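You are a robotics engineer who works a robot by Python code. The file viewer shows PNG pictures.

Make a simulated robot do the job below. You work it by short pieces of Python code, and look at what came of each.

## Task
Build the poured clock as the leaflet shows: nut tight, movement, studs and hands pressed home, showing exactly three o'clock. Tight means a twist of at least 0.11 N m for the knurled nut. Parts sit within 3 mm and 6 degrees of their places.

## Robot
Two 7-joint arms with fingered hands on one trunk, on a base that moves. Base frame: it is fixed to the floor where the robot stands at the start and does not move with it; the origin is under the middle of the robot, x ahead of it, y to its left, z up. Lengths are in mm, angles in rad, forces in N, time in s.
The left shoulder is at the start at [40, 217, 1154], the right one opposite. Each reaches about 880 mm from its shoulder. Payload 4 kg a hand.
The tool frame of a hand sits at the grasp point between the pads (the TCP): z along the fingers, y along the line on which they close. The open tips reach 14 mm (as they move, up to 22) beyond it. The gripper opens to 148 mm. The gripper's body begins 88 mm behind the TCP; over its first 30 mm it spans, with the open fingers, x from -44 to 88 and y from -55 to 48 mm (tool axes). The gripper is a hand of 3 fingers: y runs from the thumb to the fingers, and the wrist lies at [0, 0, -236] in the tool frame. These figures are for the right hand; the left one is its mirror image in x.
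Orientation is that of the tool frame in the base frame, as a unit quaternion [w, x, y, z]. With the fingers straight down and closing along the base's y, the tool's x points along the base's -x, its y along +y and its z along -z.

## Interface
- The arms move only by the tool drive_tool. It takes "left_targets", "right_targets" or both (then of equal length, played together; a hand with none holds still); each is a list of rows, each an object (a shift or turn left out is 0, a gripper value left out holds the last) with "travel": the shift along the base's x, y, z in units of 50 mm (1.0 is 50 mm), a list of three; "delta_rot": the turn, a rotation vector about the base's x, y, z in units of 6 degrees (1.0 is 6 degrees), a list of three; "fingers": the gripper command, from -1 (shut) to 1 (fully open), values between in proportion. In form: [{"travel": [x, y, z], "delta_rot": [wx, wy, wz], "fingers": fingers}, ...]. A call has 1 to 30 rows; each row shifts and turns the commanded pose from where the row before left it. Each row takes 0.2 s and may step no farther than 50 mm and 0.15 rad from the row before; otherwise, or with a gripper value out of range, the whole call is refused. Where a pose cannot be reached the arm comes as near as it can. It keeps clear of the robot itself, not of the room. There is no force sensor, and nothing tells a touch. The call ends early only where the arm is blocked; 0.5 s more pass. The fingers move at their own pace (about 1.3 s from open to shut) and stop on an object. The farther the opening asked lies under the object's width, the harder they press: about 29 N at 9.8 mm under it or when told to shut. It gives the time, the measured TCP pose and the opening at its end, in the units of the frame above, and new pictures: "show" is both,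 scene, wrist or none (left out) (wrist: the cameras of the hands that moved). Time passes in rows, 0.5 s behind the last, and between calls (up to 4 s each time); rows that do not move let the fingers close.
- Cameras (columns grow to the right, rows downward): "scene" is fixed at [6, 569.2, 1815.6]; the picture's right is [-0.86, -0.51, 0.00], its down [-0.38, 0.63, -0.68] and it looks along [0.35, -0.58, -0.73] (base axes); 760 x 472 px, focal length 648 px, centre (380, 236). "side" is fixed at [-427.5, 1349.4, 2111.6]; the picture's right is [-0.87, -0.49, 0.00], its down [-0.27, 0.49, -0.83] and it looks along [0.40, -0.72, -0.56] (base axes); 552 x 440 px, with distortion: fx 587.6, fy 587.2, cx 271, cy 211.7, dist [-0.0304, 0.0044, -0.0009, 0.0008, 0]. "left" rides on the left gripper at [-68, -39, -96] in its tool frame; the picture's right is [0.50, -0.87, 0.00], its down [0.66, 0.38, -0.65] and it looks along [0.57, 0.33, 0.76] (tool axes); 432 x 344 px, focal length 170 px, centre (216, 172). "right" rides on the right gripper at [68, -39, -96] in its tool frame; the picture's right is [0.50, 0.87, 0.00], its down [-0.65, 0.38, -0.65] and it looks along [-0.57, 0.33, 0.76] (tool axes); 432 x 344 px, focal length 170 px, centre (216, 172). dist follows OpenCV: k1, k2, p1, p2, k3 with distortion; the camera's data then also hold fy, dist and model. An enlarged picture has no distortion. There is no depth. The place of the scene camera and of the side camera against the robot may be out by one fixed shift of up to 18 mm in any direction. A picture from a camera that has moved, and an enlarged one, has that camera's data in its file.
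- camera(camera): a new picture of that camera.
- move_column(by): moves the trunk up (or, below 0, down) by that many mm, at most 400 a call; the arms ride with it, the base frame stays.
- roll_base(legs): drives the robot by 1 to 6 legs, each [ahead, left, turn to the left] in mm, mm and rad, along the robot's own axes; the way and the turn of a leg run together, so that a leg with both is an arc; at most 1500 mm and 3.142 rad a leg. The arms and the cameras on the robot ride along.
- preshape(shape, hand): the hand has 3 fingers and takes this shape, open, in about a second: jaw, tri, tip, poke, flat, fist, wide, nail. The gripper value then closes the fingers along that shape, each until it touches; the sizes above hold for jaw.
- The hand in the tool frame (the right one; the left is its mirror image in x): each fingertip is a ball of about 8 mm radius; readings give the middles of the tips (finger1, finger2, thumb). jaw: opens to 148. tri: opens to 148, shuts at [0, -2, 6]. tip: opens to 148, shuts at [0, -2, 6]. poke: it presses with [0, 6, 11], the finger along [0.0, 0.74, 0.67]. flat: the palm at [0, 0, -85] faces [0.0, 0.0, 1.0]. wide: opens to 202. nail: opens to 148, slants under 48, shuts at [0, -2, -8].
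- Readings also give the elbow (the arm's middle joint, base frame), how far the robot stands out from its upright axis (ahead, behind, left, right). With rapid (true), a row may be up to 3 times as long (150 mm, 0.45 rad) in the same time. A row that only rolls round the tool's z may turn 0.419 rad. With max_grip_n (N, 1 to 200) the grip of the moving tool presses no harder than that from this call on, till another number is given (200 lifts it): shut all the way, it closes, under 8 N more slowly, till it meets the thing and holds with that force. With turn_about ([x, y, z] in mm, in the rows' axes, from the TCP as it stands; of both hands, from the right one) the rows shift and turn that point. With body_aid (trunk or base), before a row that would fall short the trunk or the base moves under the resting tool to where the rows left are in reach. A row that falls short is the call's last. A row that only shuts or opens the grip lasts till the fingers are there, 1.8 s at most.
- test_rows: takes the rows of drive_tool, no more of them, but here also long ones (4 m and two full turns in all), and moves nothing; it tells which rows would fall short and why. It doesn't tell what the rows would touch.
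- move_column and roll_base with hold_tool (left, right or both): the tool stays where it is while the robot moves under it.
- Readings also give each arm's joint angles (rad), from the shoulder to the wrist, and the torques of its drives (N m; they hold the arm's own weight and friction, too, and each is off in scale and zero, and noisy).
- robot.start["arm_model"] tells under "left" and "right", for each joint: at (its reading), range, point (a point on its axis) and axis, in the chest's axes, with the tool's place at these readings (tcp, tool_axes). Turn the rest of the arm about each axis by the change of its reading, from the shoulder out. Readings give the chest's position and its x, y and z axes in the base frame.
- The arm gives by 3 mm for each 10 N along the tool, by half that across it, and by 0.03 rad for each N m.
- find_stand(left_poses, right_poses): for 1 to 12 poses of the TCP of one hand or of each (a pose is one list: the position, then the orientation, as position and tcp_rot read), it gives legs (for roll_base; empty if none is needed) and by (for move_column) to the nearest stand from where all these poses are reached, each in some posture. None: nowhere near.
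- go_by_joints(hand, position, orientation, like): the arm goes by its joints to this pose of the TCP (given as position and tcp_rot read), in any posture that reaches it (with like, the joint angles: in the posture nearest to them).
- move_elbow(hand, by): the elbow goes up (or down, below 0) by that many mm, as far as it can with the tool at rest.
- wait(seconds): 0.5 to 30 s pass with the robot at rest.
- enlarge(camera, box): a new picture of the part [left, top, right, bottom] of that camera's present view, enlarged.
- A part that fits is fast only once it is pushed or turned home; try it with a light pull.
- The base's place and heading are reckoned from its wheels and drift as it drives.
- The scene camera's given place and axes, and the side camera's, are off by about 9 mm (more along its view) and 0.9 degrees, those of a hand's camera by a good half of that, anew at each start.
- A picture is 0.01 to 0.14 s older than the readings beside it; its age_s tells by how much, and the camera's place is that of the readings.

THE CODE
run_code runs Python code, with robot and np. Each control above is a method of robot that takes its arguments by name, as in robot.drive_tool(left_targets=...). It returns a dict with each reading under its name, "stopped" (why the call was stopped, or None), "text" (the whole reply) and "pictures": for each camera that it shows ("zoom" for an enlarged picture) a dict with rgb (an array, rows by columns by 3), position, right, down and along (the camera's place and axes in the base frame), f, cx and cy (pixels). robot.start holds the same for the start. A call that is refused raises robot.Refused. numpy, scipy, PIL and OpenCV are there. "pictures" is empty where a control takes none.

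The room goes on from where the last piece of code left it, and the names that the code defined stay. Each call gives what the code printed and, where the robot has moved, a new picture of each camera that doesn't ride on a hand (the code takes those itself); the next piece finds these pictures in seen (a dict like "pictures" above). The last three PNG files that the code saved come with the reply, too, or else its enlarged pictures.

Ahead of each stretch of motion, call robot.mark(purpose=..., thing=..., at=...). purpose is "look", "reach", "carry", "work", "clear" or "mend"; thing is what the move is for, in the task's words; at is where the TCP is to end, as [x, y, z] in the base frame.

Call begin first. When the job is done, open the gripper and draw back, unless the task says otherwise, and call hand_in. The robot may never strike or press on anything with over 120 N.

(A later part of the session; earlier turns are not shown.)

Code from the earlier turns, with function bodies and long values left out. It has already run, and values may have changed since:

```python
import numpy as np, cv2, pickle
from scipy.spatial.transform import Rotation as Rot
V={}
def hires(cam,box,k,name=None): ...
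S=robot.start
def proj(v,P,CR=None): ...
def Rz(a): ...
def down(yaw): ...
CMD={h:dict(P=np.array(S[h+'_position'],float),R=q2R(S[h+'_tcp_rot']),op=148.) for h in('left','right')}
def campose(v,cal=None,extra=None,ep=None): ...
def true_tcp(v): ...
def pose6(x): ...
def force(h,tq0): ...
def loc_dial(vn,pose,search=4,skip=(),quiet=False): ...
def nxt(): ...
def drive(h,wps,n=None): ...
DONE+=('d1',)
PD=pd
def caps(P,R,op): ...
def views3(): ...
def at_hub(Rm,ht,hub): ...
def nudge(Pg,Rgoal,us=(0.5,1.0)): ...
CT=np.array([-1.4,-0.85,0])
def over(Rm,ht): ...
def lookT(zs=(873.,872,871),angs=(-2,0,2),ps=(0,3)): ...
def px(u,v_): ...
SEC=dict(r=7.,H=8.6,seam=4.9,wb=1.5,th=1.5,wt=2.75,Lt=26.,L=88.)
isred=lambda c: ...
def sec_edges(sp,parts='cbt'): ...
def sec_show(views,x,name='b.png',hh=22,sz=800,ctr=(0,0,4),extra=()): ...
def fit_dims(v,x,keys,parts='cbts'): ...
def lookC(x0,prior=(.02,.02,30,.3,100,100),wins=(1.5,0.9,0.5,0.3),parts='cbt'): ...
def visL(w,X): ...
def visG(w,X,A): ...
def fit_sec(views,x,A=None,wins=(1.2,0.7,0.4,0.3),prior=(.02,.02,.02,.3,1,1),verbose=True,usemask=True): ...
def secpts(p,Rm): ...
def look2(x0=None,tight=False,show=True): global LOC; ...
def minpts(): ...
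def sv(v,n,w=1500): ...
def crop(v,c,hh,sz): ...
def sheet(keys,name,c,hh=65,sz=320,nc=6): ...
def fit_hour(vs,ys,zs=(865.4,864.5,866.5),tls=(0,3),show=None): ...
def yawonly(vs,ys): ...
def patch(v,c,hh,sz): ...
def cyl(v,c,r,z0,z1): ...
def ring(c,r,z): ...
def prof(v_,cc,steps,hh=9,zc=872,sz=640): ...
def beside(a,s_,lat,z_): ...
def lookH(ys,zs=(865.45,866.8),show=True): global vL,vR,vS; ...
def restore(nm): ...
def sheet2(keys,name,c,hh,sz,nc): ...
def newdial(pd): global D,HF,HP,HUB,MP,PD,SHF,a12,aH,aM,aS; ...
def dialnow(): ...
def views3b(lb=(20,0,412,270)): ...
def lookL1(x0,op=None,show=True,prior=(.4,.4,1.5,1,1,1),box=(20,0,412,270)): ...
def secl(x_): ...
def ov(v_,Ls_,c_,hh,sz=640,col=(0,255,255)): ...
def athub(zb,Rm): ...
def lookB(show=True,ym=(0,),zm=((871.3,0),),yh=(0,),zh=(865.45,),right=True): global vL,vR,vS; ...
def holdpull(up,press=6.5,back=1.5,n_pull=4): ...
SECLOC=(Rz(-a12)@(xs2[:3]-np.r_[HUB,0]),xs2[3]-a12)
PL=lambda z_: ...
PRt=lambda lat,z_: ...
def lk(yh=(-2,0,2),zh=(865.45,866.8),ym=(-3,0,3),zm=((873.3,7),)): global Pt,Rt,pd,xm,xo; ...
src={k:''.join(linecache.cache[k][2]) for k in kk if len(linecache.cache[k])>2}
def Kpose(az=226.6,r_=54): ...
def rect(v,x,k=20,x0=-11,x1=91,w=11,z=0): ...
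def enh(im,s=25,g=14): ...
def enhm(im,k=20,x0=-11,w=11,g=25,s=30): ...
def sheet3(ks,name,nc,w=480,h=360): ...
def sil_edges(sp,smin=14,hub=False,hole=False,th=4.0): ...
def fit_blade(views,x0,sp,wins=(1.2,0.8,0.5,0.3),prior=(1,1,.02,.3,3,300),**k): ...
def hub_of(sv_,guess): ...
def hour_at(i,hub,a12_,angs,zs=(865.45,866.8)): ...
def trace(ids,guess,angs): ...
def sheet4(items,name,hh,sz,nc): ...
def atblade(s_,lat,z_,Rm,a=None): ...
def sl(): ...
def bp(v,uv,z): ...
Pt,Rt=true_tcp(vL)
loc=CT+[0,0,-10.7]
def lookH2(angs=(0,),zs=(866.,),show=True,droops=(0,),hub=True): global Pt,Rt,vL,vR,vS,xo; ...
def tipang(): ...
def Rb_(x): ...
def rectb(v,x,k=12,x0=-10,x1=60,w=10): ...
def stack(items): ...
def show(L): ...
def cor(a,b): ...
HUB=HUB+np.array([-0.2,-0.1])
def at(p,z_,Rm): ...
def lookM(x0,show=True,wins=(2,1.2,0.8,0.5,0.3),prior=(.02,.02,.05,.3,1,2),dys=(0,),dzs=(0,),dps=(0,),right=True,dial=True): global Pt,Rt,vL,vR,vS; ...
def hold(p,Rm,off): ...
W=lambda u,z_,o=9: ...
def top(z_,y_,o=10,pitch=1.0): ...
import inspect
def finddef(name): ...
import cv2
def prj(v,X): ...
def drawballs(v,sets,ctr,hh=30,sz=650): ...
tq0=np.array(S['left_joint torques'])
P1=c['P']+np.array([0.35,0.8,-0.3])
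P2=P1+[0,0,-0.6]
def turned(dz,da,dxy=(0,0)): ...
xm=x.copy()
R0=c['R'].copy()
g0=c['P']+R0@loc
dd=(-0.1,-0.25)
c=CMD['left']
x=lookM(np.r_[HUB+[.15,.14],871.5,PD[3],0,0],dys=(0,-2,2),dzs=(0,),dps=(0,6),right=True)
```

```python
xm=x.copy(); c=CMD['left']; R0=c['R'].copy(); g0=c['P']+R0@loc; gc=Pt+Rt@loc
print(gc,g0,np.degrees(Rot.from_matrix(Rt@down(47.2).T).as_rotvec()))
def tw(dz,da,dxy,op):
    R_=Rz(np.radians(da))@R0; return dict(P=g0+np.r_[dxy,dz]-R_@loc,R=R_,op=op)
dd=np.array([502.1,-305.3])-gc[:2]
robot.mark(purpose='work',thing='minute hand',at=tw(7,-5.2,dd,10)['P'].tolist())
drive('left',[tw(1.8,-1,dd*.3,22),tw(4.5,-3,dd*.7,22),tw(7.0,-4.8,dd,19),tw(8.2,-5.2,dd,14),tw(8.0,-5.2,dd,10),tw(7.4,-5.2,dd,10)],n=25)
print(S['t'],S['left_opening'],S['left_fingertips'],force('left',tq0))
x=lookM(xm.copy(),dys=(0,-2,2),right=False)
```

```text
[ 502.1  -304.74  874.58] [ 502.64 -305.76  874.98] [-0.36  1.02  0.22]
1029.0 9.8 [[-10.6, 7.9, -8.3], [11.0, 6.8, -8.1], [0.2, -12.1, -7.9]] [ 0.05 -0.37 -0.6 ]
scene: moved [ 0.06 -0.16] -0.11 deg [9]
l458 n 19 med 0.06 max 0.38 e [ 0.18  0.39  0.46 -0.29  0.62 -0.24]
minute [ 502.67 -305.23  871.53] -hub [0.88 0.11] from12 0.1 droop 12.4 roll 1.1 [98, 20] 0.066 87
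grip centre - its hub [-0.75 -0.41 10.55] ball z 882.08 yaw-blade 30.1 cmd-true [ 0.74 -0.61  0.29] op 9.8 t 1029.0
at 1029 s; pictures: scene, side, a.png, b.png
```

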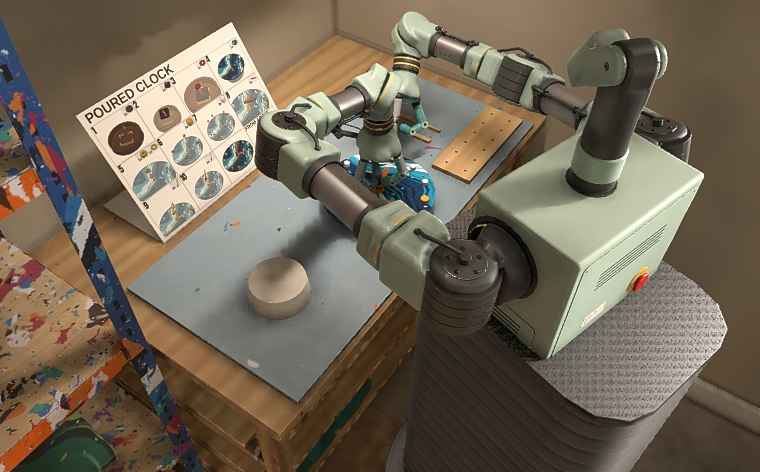

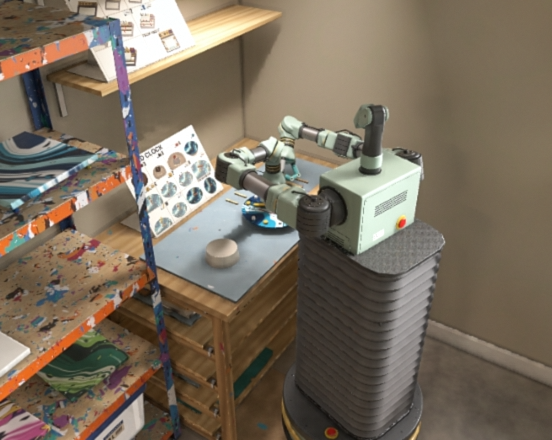

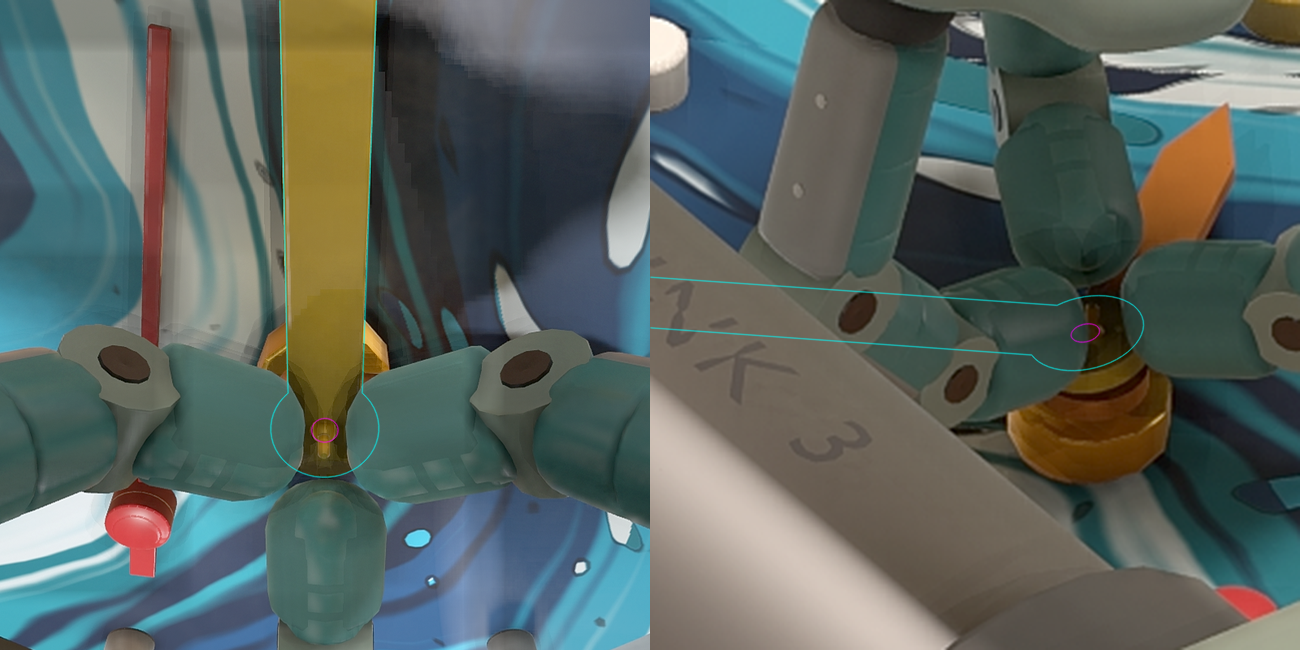

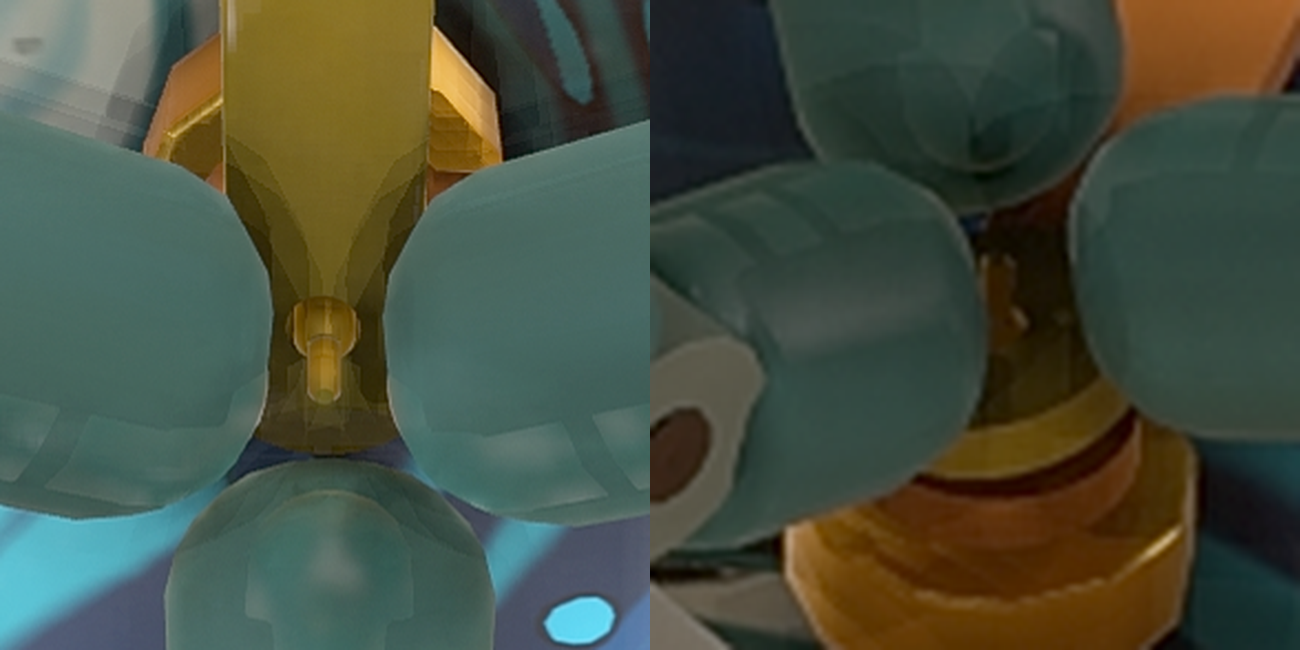

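```python
xm=x.copy(); c=CMD['left']; R0=c['R'].copy(); g0=c['P']+R0@loc
tq0=np.array(S['left_joint torques'])
dd=np.array([-0.1,0.1])
robot.mark(purpose='work',thing='minute hand',at=tw(-6.5,0,dd,10)['P'].tolist())
drive('left',[tw(z_,0,dd,10) for z_ in (-0.7,-1.4,-2.1,-2.9,-3.8,-5.0,-6.3,-7.0)],n=25)
print(S['t'],S['left_opening'],S['left_fingertips'],force('left',tq0))
drive('left',[tw(z_,0,dd,10) for z_ in (-4.5,-2.0,0.0)],n=25)
print(S['t'],S['left_opening'],S['left_fingertips'],force('left',tq0))
x=lookM(np.r_[HUB+[.15,.14],871.5,PD[3],0,0],dys=(0,-2,2),dzs=(0,),dps=(0,6,12),right=False)
```

```text
1031.0 10.2 [[-11.2, 7.0, -9.3], [11.0, 6.8, -8.1], [-0.5, -12.7, -9.3]] [-0.75  0.35  5.41]
1032.0 9.1 [[-12.5, 6.3, -7.9], [12.1, 6.5, -8.0], [0.2, -13.0, -8.7]] [-0.83 -1.74 -2.5 ]
scene: moved [ 0.05 -0.17] -0.21 deg [10]
l460 n 19 med 0.07 max 0.46 e [ 0.11  0.39  0.38 -0.21  0.71 -0.29]
minute [ 502.35 -305.55  871.48] -hub [ 0.56 -0.21] from12 2.1 droop 0.1 roll 4.7 [101, 45] 0.086 106
grip centre - its hub [-0.33  0.23 11.04] ball z 882.52 yaw-blade 32.1 cmd-true [ 0.54 -0.85 -0.14] op 9.1 t 1032.0
at 1032 s; pictures: scene, side, a.png, b.png
```

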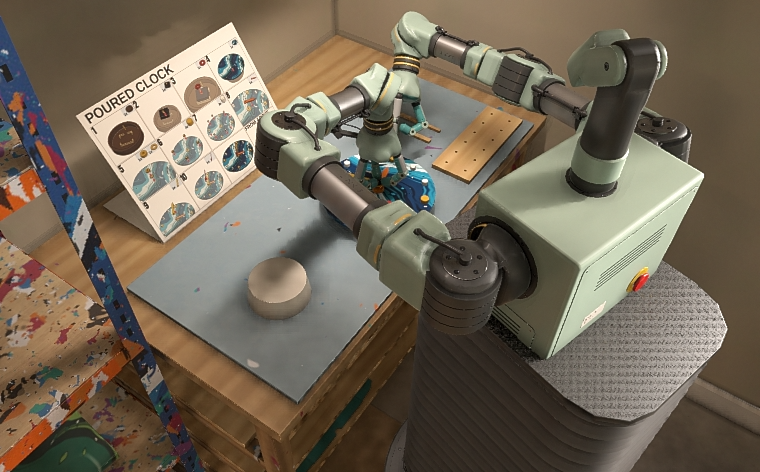

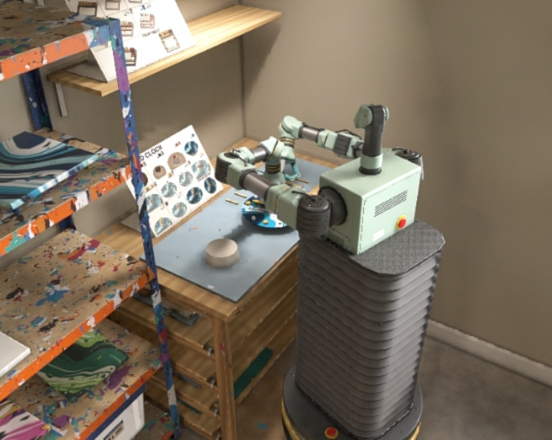

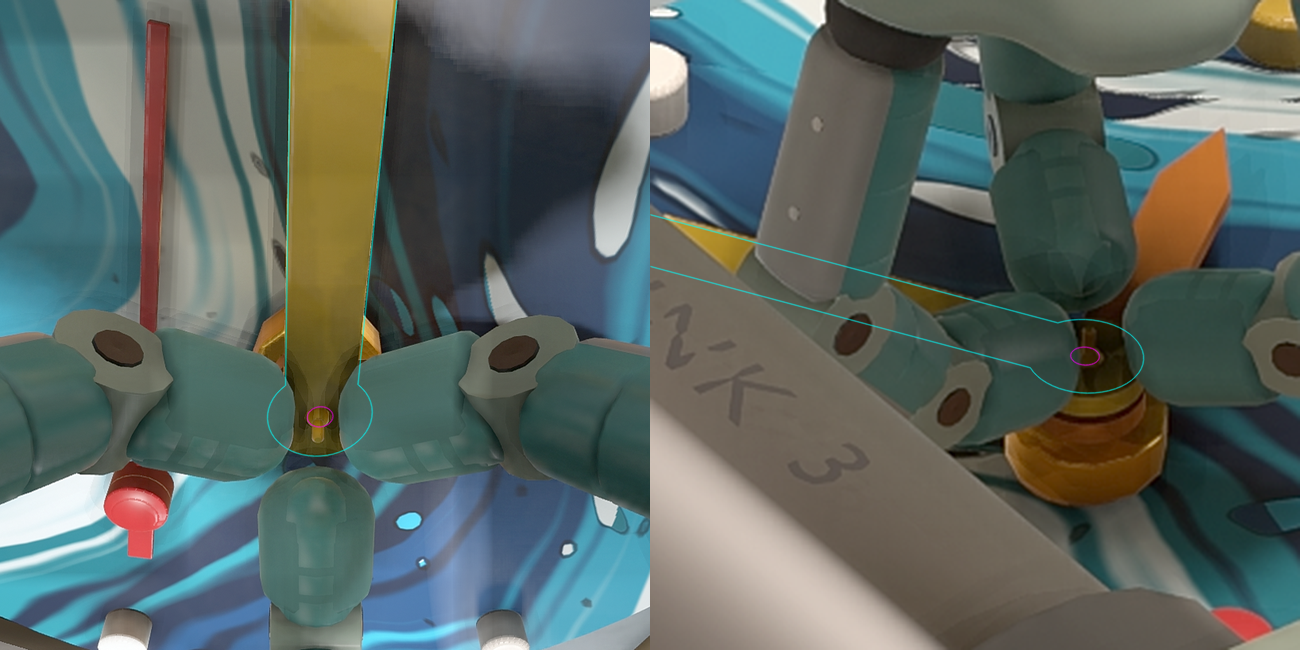

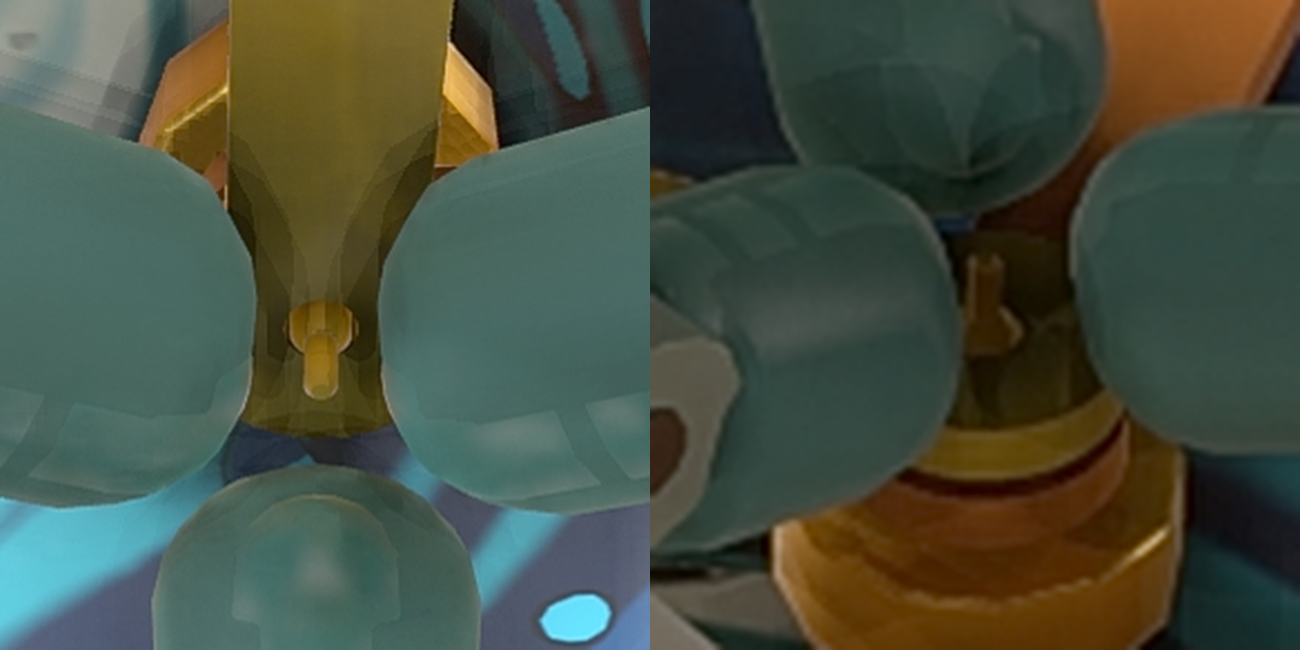

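```python
xm=x.copy(); c=CMD['left']; R0=c['R'].copy(); g0=c['P']+R0@loc; gc=Pt+Rt@loc
dd=np.array([0.0,0.0])
robot.mark(purpose='work',thing='minute hand',at=tw(-9.5,0,dd,10)['P'].tolist())
drive('left',[tw(z_,0,dd,10) for z_ in (-2.2,-4.5,-7,-9,-10.5,-10.5)],n=25)
print(S['t'],S['left_opening'],S['left_fingertips'],force('left',tq0))
drive('left',[tw(-7,0,dd,10),tw(-3.5,0,dd,11),tw(-2.2,0,dd,17),tw(-2.6,0,dd,23),tw(-4.8,0,(0,.1),24),tw(-6.6,0,(0,.2),24),tw(-7.2,0,(0,.2),24)],n=25)
print(S['t'],S['left_opening'],S['left_fingertips'],force('left',tq0))
x=lookM(np.r_[HUB+[.15,.14],871.5,xm[3],0,0],dys=(0,),dzs=(0,),dps=(0,6),right=True)
```

```text
1033.8 11.2 [[-7.3, 5.5, -12.0], [8.1, 3.5, -11.7], [0.1, -9.9, -10.9]] [-0.64 -1.37  8.88]
1035.9 24.0 [[-16.4, 10.0, -7.1], [16.9, 9.5, -8.1], [-0.5, -20.5, -7.1]] [-0.48  0.39  0.85]
scene: moved [ 0.07 -0.16] -0.19 deg [9]
l462 n 19 med 0.06 max 1.06 e [-0.73  0.08 -0.66 -0.28 -1.17 -0.66]
r462 n 22 med 0.07 max 1.55 e [-0.6   2.9   1.37 -1.03  1.6   0.79]
minute [ 502.24 -305.14  871.83] -hub [0.45 0.2 ] from12 2.6 droop 0.1 roll -1.7 [128, 64, 40] 0.066 173
grip centre - its hub [ 0.1  -0.46  2.79] ball z 874.62 yaw-blade 32.5 cmd-true [ 0.24 -0.41  0.55] op 24.0 t 1035.9
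at 1036 s; pictures: scene, side, a.png, b.png
```

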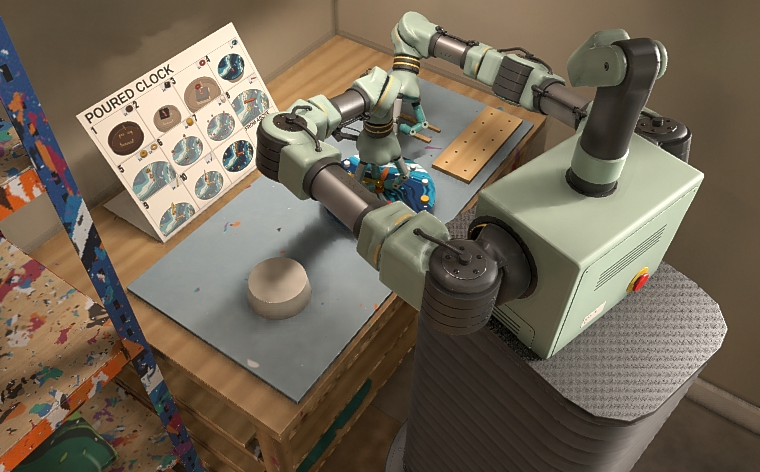

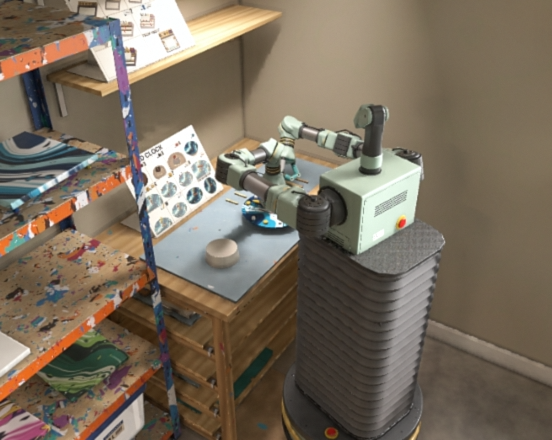

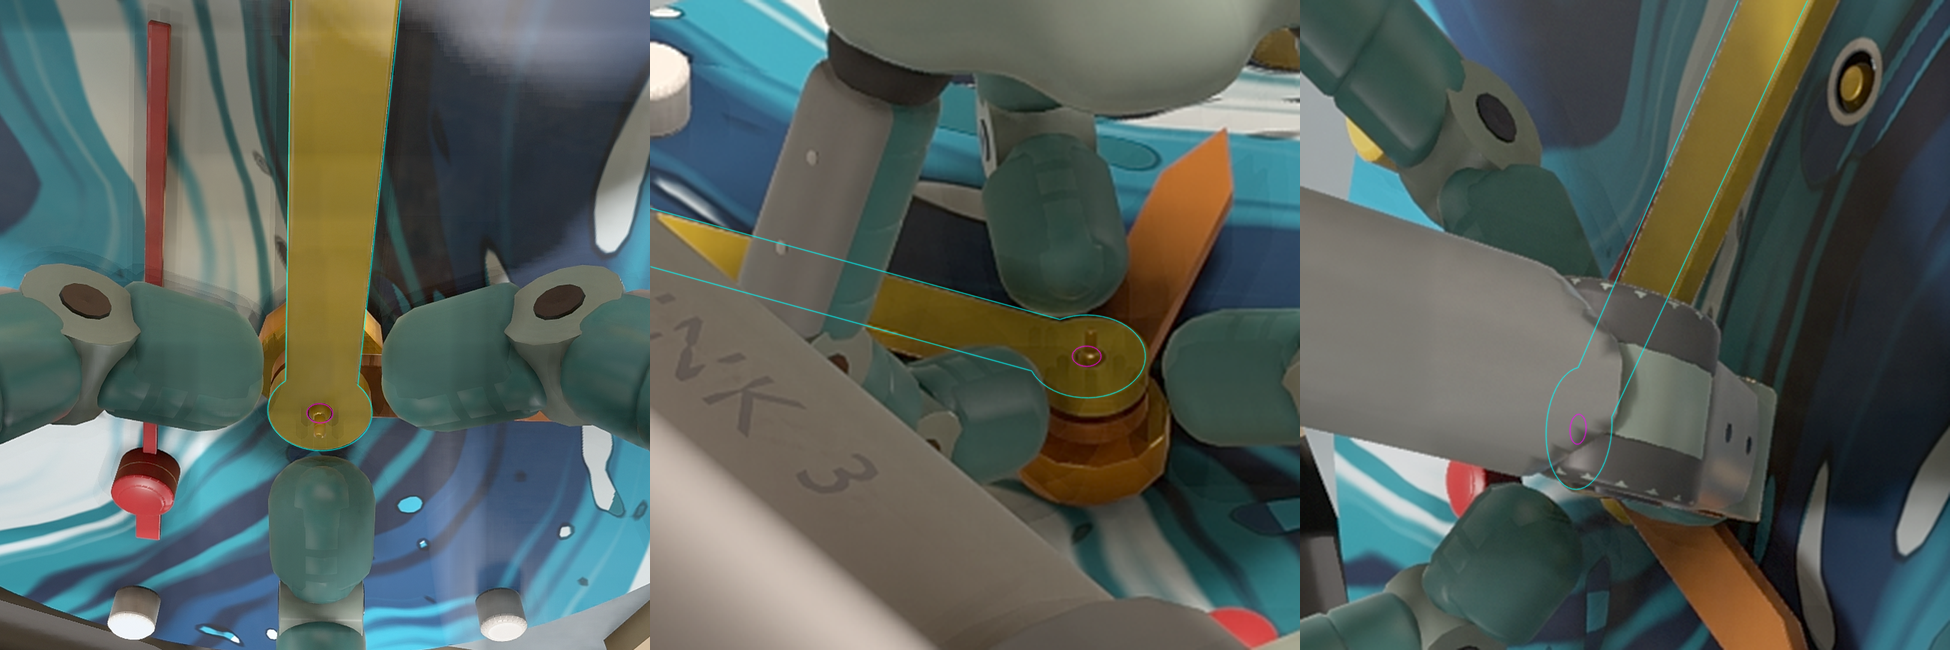

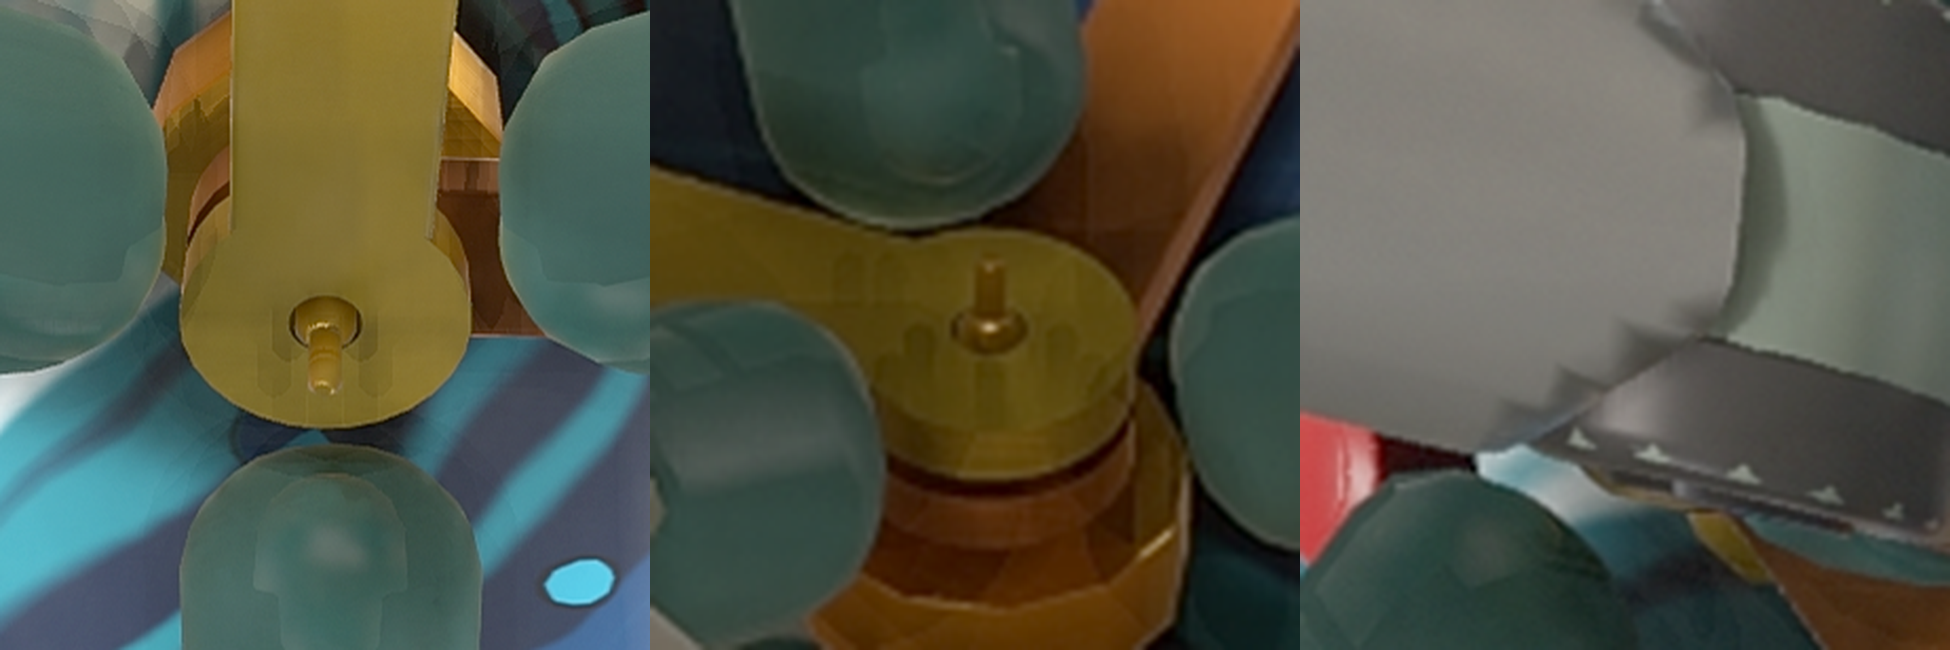

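```python
xm=x.copy(); c=CMD['left']; R0=c['R'].copy(); g0=c['P']+R0@loc
tq0=np.array(S['left_joint torques'])
dd=np.array([-0.05,0.3])
robot.mark(purpose='work',thing='minute hand',at=tw(1.3,0,dd,12)['P'].tolist())
drive('left',[tw(-0.2,0,dd,19),tw(-0.4,0,dd,13),tw(-0.4,0,dd,13),tw(-0.4,0,dd,13)],n=3)
print(S['t'],S['left_opening'],S['left_fingertips'],force('left',tq0))
drive('left',[tw(0.4,0,dd,13),tw(1.2,0,dd,13)],n=3)
print(S['t'],S['left_opening'],S['left_fingertips'],force('left',tq0))
x=lookM(xm.copy(),dys=(0,),dzs=(0,1.5),dps=(0,),right=False)
```

```text
1037.4 16.1 [[-13.5, 8.2, -9.0], [12.1, 7.5, -10.0], [-0.2, -15.6, -8.3]] [-0.02 -2.42 -0.87]
1038.1 15.3 [[-11.7, 8.2, -9.2], [12.1, 7.5, -10.0], [0.1, -14.9, -7.8]] [ 0.3  -1.35 -2.89]
scene: moved [ 0.07 -0.18] -0.29 deg [8]
l464 n 19 med 0.09 max 0.89 e [ 0.73 -0.33  0.11  0.43 -1.37  1.34]
minute [ 502.4  -305.16  871.99] -hub [0.62 0.18] from12 2.2 droop -0.4 roll -0.4 [97, 46] 0.088 109
grip centre - its hub [-0.41 -0.04  3.59] ball z 875.57 yaw-blade 32.1 cmd-true [ 0.54 -0.53  0.8 ] op 15.3 t 1038.1
at 1038 s; pictures: scene, side, a.png, b.png
```

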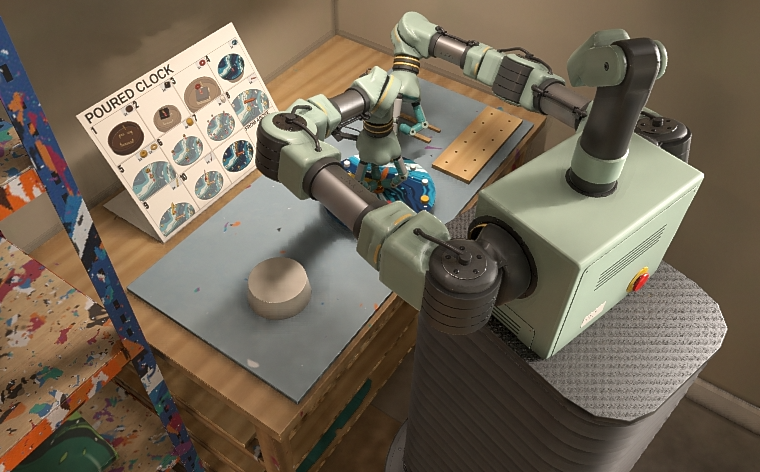

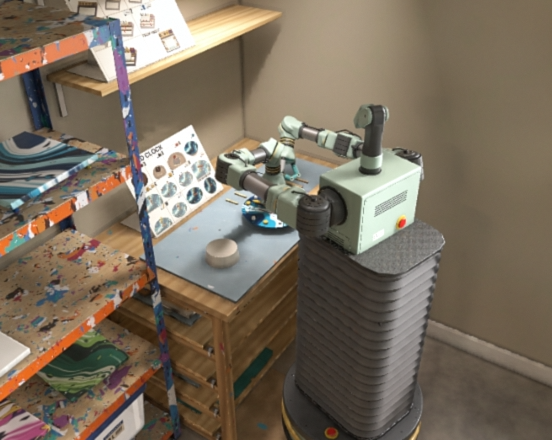

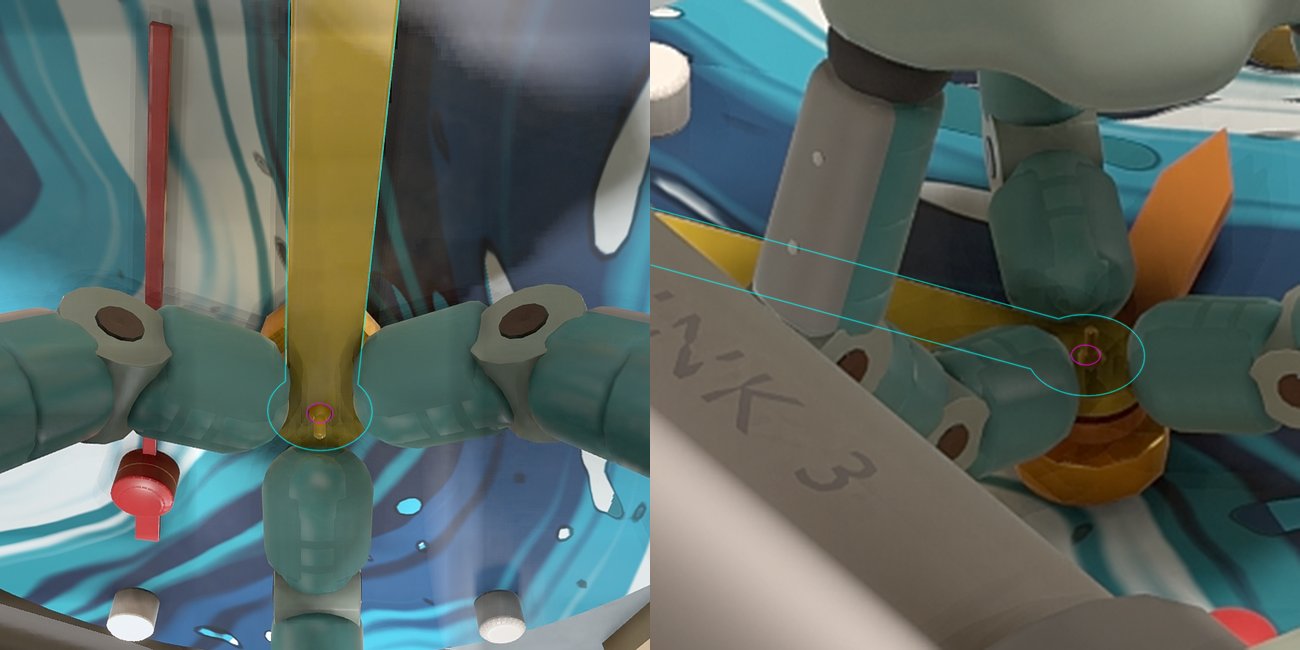

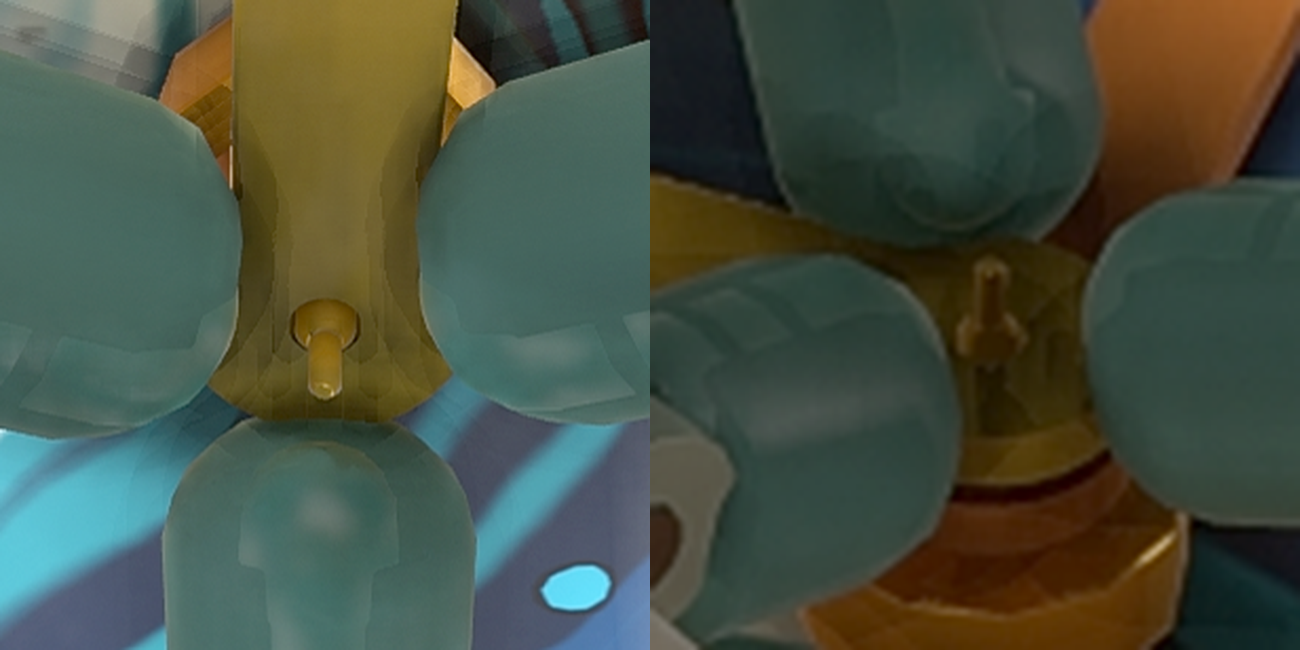

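```python
xm=x.copy()
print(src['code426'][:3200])
for k in finddef('secpts'):
    s_=src[k]; i=s_.find('def secpts'); print(k,s_[i:i+500])
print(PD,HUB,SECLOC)
```

```text
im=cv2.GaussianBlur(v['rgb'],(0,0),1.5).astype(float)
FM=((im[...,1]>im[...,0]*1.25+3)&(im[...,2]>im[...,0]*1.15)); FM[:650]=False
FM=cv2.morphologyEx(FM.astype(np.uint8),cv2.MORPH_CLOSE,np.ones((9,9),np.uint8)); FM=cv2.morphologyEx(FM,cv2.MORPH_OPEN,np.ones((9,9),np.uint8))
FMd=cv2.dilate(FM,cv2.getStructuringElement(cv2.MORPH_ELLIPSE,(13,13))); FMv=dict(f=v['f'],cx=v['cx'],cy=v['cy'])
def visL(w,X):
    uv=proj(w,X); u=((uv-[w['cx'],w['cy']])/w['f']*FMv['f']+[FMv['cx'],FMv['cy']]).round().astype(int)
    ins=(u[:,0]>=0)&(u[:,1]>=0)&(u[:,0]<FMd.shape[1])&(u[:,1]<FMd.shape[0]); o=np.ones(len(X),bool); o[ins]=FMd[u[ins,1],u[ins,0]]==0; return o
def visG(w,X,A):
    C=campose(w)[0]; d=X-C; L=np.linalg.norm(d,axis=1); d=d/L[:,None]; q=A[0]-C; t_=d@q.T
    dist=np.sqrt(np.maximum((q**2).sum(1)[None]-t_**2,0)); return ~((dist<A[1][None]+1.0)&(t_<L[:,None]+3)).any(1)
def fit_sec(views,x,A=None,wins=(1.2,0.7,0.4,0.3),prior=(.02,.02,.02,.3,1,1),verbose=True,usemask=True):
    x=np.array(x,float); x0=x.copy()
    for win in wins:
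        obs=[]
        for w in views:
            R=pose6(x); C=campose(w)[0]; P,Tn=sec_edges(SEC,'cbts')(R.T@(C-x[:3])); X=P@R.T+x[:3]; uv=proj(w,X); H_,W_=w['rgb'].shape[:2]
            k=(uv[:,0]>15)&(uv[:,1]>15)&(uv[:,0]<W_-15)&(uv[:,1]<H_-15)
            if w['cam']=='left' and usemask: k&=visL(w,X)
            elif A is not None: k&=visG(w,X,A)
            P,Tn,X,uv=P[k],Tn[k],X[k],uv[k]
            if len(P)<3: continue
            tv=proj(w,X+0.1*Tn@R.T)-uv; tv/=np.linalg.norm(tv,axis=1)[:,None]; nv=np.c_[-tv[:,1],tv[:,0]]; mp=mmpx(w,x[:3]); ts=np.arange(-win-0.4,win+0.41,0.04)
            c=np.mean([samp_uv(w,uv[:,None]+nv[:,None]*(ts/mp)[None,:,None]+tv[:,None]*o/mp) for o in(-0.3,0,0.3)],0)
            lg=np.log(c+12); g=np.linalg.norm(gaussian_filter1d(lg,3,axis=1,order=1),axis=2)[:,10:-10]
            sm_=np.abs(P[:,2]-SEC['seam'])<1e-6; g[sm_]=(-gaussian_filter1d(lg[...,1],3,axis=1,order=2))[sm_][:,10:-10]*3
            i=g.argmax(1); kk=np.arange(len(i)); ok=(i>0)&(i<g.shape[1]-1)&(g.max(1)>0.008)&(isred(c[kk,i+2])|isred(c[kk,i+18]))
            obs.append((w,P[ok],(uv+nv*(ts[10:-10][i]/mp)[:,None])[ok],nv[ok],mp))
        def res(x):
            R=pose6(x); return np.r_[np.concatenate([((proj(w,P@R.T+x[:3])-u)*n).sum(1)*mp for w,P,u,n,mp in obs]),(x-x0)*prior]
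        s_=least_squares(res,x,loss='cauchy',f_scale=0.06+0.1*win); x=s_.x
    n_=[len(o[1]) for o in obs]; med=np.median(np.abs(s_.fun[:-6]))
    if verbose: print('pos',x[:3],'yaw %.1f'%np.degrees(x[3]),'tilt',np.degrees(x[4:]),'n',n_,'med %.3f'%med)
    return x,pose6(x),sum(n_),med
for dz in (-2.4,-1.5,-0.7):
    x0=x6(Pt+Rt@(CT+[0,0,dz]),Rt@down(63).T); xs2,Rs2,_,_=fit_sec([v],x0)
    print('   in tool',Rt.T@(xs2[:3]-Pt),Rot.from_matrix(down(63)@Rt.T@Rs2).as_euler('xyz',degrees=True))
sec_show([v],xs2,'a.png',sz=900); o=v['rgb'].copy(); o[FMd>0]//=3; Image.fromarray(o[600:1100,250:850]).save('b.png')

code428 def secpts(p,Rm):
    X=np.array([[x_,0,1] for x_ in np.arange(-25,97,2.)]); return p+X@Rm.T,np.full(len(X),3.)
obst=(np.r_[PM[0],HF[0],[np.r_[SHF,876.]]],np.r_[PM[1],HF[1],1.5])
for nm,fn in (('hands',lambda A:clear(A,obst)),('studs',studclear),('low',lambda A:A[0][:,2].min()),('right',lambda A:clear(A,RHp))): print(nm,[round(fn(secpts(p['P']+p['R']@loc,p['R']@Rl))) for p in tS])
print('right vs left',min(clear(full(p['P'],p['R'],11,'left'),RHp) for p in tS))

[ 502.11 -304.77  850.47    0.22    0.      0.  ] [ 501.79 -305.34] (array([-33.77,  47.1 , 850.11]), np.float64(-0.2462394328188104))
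at 1038 s; pictures: none, as the robot has not moved
```

```python
print(SEC); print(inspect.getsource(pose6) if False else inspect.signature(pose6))
for k in finddef('sec_edges')+finddef('pose6')+finddef('sec_show'):
    s_=src[k]
    for nm in ('def sec_edges','def pose6','def sec_show'):
        i=s_.find(nm)
        if i>=0: print(k,s_[i:i+900]); print('..')
p0=np.r_[PD[:2]+(Rz(PD[3])@np.r_[SECLOC[0][:2],0])[:2],SECLOC[0][2]]
x0=np.r_[p0,PD[3]+SECLOC[1],0,0]; print(x0)
v=hires('left',[20,0,412,270],5,'l%d'%nxt()); nm_=[k for k in V if V[k] is v][0]; loc_dial(nm_,PD,skip=DONE); Pt,Rt=true_tcp(v)
A_=caps(Pt+Rt@CT,Rt,S['left_opening'])
best=None
for dx in (-1.5,0,1.5):
  for dy in (-1.5,0,1.5):
    xs,Rs_,n_,m_=fit_sec([v],x0+[dx,dy,0,0,0,0],A=A_,wins=(2,1.2,0.7,0.4,0.3),prior=(.02,.02,.1,.3,1,1),usemask=False,verbose=False)
    if best is None or (m_+.02)/n_**2<best[0]: best=((m_+.02)/n_**2,xs,n_,m_)
print(best); xs=best[1]; print(np.degrees(xs[3:]))
sec_show([v],xs,'a.png',sz=900,hh=60,ctr=(30,0,0))
```

```text
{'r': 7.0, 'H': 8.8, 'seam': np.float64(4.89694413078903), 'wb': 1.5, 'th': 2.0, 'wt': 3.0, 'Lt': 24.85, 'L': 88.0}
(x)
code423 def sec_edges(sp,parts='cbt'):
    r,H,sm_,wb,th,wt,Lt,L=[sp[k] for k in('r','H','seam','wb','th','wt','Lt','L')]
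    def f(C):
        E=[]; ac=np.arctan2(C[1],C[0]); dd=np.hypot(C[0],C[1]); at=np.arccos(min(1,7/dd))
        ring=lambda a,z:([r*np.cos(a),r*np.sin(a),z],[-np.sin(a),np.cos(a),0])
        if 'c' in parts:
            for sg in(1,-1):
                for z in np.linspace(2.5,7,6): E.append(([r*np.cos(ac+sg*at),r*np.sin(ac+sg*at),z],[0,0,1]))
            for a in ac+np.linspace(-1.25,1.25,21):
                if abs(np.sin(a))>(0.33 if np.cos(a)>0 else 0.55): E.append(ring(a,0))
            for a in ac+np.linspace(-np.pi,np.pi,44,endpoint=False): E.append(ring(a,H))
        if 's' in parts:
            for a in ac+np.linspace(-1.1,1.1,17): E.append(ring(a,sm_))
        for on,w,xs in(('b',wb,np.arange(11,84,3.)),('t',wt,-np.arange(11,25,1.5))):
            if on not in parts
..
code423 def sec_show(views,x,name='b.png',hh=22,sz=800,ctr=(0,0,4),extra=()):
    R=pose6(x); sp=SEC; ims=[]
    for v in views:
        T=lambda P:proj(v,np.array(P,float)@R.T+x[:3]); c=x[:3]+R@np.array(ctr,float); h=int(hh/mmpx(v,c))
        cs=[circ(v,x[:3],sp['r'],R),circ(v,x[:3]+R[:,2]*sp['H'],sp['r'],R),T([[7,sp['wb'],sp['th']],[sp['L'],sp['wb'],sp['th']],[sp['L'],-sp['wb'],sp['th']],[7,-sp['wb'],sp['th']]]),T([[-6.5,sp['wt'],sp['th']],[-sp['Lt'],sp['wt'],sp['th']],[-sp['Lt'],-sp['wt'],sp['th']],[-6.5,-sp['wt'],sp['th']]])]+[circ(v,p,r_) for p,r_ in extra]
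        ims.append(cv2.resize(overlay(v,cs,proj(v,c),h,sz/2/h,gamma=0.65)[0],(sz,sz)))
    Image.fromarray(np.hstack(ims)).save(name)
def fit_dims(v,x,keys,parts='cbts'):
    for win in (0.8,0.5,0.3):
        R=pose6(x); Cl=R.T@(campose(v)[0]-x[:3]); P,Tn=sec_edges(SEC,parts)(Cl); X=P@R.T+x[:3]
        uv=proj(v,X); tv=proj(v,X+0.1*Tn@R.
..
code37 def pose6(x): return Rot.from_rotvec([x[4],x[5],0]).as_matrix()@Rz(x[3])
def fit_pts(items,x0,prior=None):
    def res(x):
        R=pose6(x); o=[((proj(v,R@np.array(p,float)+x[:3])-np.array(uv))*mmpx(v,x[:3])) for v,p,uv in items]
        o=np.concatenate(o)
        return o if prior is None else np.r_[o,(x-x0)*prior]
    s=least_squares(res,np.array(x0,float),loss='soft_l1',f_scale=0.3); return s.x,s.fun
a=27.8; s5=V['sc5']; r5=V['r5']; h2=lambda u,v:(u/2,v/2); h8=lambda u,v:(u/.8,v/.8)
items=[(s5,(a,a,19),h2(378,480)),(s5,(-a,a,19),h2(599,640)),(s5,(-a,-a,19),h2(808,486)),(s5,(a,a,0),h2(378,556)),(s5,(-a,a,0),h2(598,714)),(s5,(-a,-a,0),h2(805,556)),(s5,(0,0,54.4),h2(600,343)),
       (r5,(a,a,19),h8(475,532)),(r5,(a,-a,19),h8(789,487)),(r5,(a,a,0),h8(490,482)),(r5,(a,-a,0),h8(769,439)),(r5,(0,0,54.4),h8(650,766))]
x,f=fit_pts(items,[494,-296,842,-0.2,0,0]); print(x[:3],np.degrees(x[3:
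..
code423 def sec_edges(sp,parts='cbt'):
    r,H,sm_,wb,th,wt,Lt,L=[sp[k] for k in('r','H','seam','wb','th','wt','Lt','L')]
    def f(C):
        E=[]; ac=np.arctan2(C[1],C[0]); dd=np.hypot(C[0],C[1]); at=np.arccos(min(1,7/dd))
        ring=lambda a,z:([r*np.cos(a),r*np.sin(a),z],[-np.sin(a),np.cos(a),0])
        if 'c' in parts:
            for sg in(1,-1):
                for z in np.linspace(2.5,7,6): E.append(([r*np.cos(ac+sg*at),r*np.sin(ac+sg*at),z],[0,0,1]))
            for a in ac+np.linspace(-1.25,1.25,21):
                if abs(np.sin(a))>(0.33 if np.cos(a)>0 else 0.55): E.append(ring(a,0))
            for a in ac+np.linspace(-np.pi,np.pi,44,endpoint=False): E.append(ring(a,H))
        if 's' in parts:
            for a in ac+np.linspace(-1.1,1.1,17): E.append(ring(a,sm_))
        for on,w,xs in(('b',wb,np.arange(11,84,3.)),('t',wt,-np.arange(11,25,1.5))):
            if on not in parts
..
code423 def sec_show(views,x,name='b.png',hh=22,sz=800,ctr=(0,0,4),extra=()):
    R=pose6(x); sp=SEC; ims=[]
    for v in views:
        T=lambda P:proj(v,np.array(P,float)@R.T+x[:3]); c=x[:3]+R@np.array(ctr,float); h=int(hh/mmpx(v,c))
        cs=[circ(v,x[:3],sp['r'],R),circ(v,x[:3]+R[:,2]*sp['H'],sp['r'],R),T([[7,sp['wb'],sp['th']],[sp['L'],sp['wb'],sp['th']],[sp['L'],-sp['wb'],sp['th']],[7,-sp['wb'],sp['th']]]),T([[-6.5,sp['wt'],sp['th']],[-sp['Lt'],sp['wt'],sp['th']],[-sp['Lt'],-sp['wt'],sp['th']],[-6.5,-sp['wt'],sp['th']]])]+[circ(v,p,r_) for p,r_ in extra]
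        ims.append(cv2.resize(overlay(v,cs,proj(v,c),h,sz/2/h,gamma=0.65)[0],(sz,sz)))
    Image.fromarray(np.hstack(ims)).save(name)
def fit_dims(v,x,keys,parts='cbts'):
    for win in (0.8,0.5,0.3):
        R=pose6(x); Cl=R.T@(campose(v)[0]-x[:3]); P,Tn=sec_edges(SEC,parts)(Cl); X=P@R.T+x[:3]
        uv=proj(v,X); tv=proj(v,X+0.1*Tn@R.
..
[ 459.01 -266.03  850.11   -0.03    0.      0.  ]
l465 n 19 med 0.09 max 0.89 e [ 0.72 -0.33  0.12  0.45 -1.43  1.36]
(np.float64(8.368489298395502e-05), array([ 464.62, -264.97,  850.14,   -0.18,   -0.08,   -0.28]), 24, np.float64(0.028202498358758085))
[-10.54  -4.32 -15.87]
at 1038 s; pictures: a.png
```

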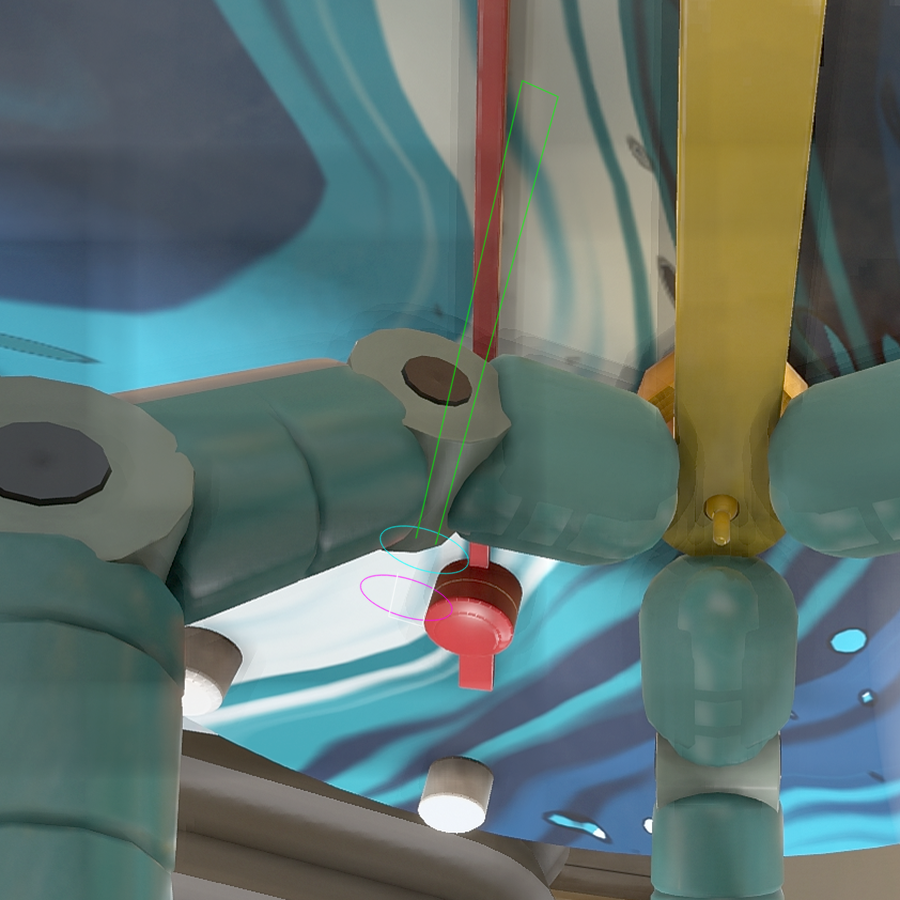

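```python
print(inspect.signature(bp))
im=v['rgb'].astype(float); M=((im[...,0]>1.9*im[...,1])&(im[...,0]>1.7*im[...,2])&(im[...,0]>50)&(np.abs(im[...,1]-im[...,2])<25)).astype(np.uint8)
M=cv2.morphologyEx(M,cv2.MORPH_OPEN,np.ones((5,5),np.uint8)); ys,xs_=np.nonzero(M)
top_=np.c_[xs_,ys][ys<ys.min()+4].mean(0); bot_=np.c_[xs_,ys][ys>ys.max()-4].mean(0); print(top_,bot_)
def bpz(v,uv,z):
    C,R_=campose(v); d=R_@np.array([(uv[0]-v['cx'])/v['f'],(uv[1]-v['cy'])/v['f'],1.]); return C+d*(z-C[2])/d[2]
a=bpz(v,top_,850.6); b=bpz(v,bot_,852.5); print(a,b,np.linalg.norm(a-b),proj(v,np.array([a,b])))
e=(a-b)[:2]/np.linalg.norm((a-b)[:2]); x0=np.r_[b[:2]+24.85*e,850.5,np.arctan2(e[1],e[0]),0,0]; print(x0)
xs,Rs_,n_,m_=fit_sec([v],x0,A=A_,wins=(1.5,1.0,0.7,0.4,0.3),prior=(.02,.02,.5,.3,5,5),usemask=False)
sec_show([v],xs,'a.png',sz=900,hh=60,ctr=(30,0,0))
```

```text
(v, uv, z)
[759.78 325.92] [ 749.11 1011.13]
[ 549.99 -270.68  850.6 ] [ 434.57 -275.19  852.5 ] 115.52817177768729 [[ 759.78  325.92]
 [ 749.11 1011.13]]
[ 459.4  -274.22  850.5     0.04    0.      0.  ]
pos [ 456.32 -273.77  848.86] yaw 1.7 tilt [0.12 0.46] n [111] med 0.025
at 1038 s; pictures: a.png
```

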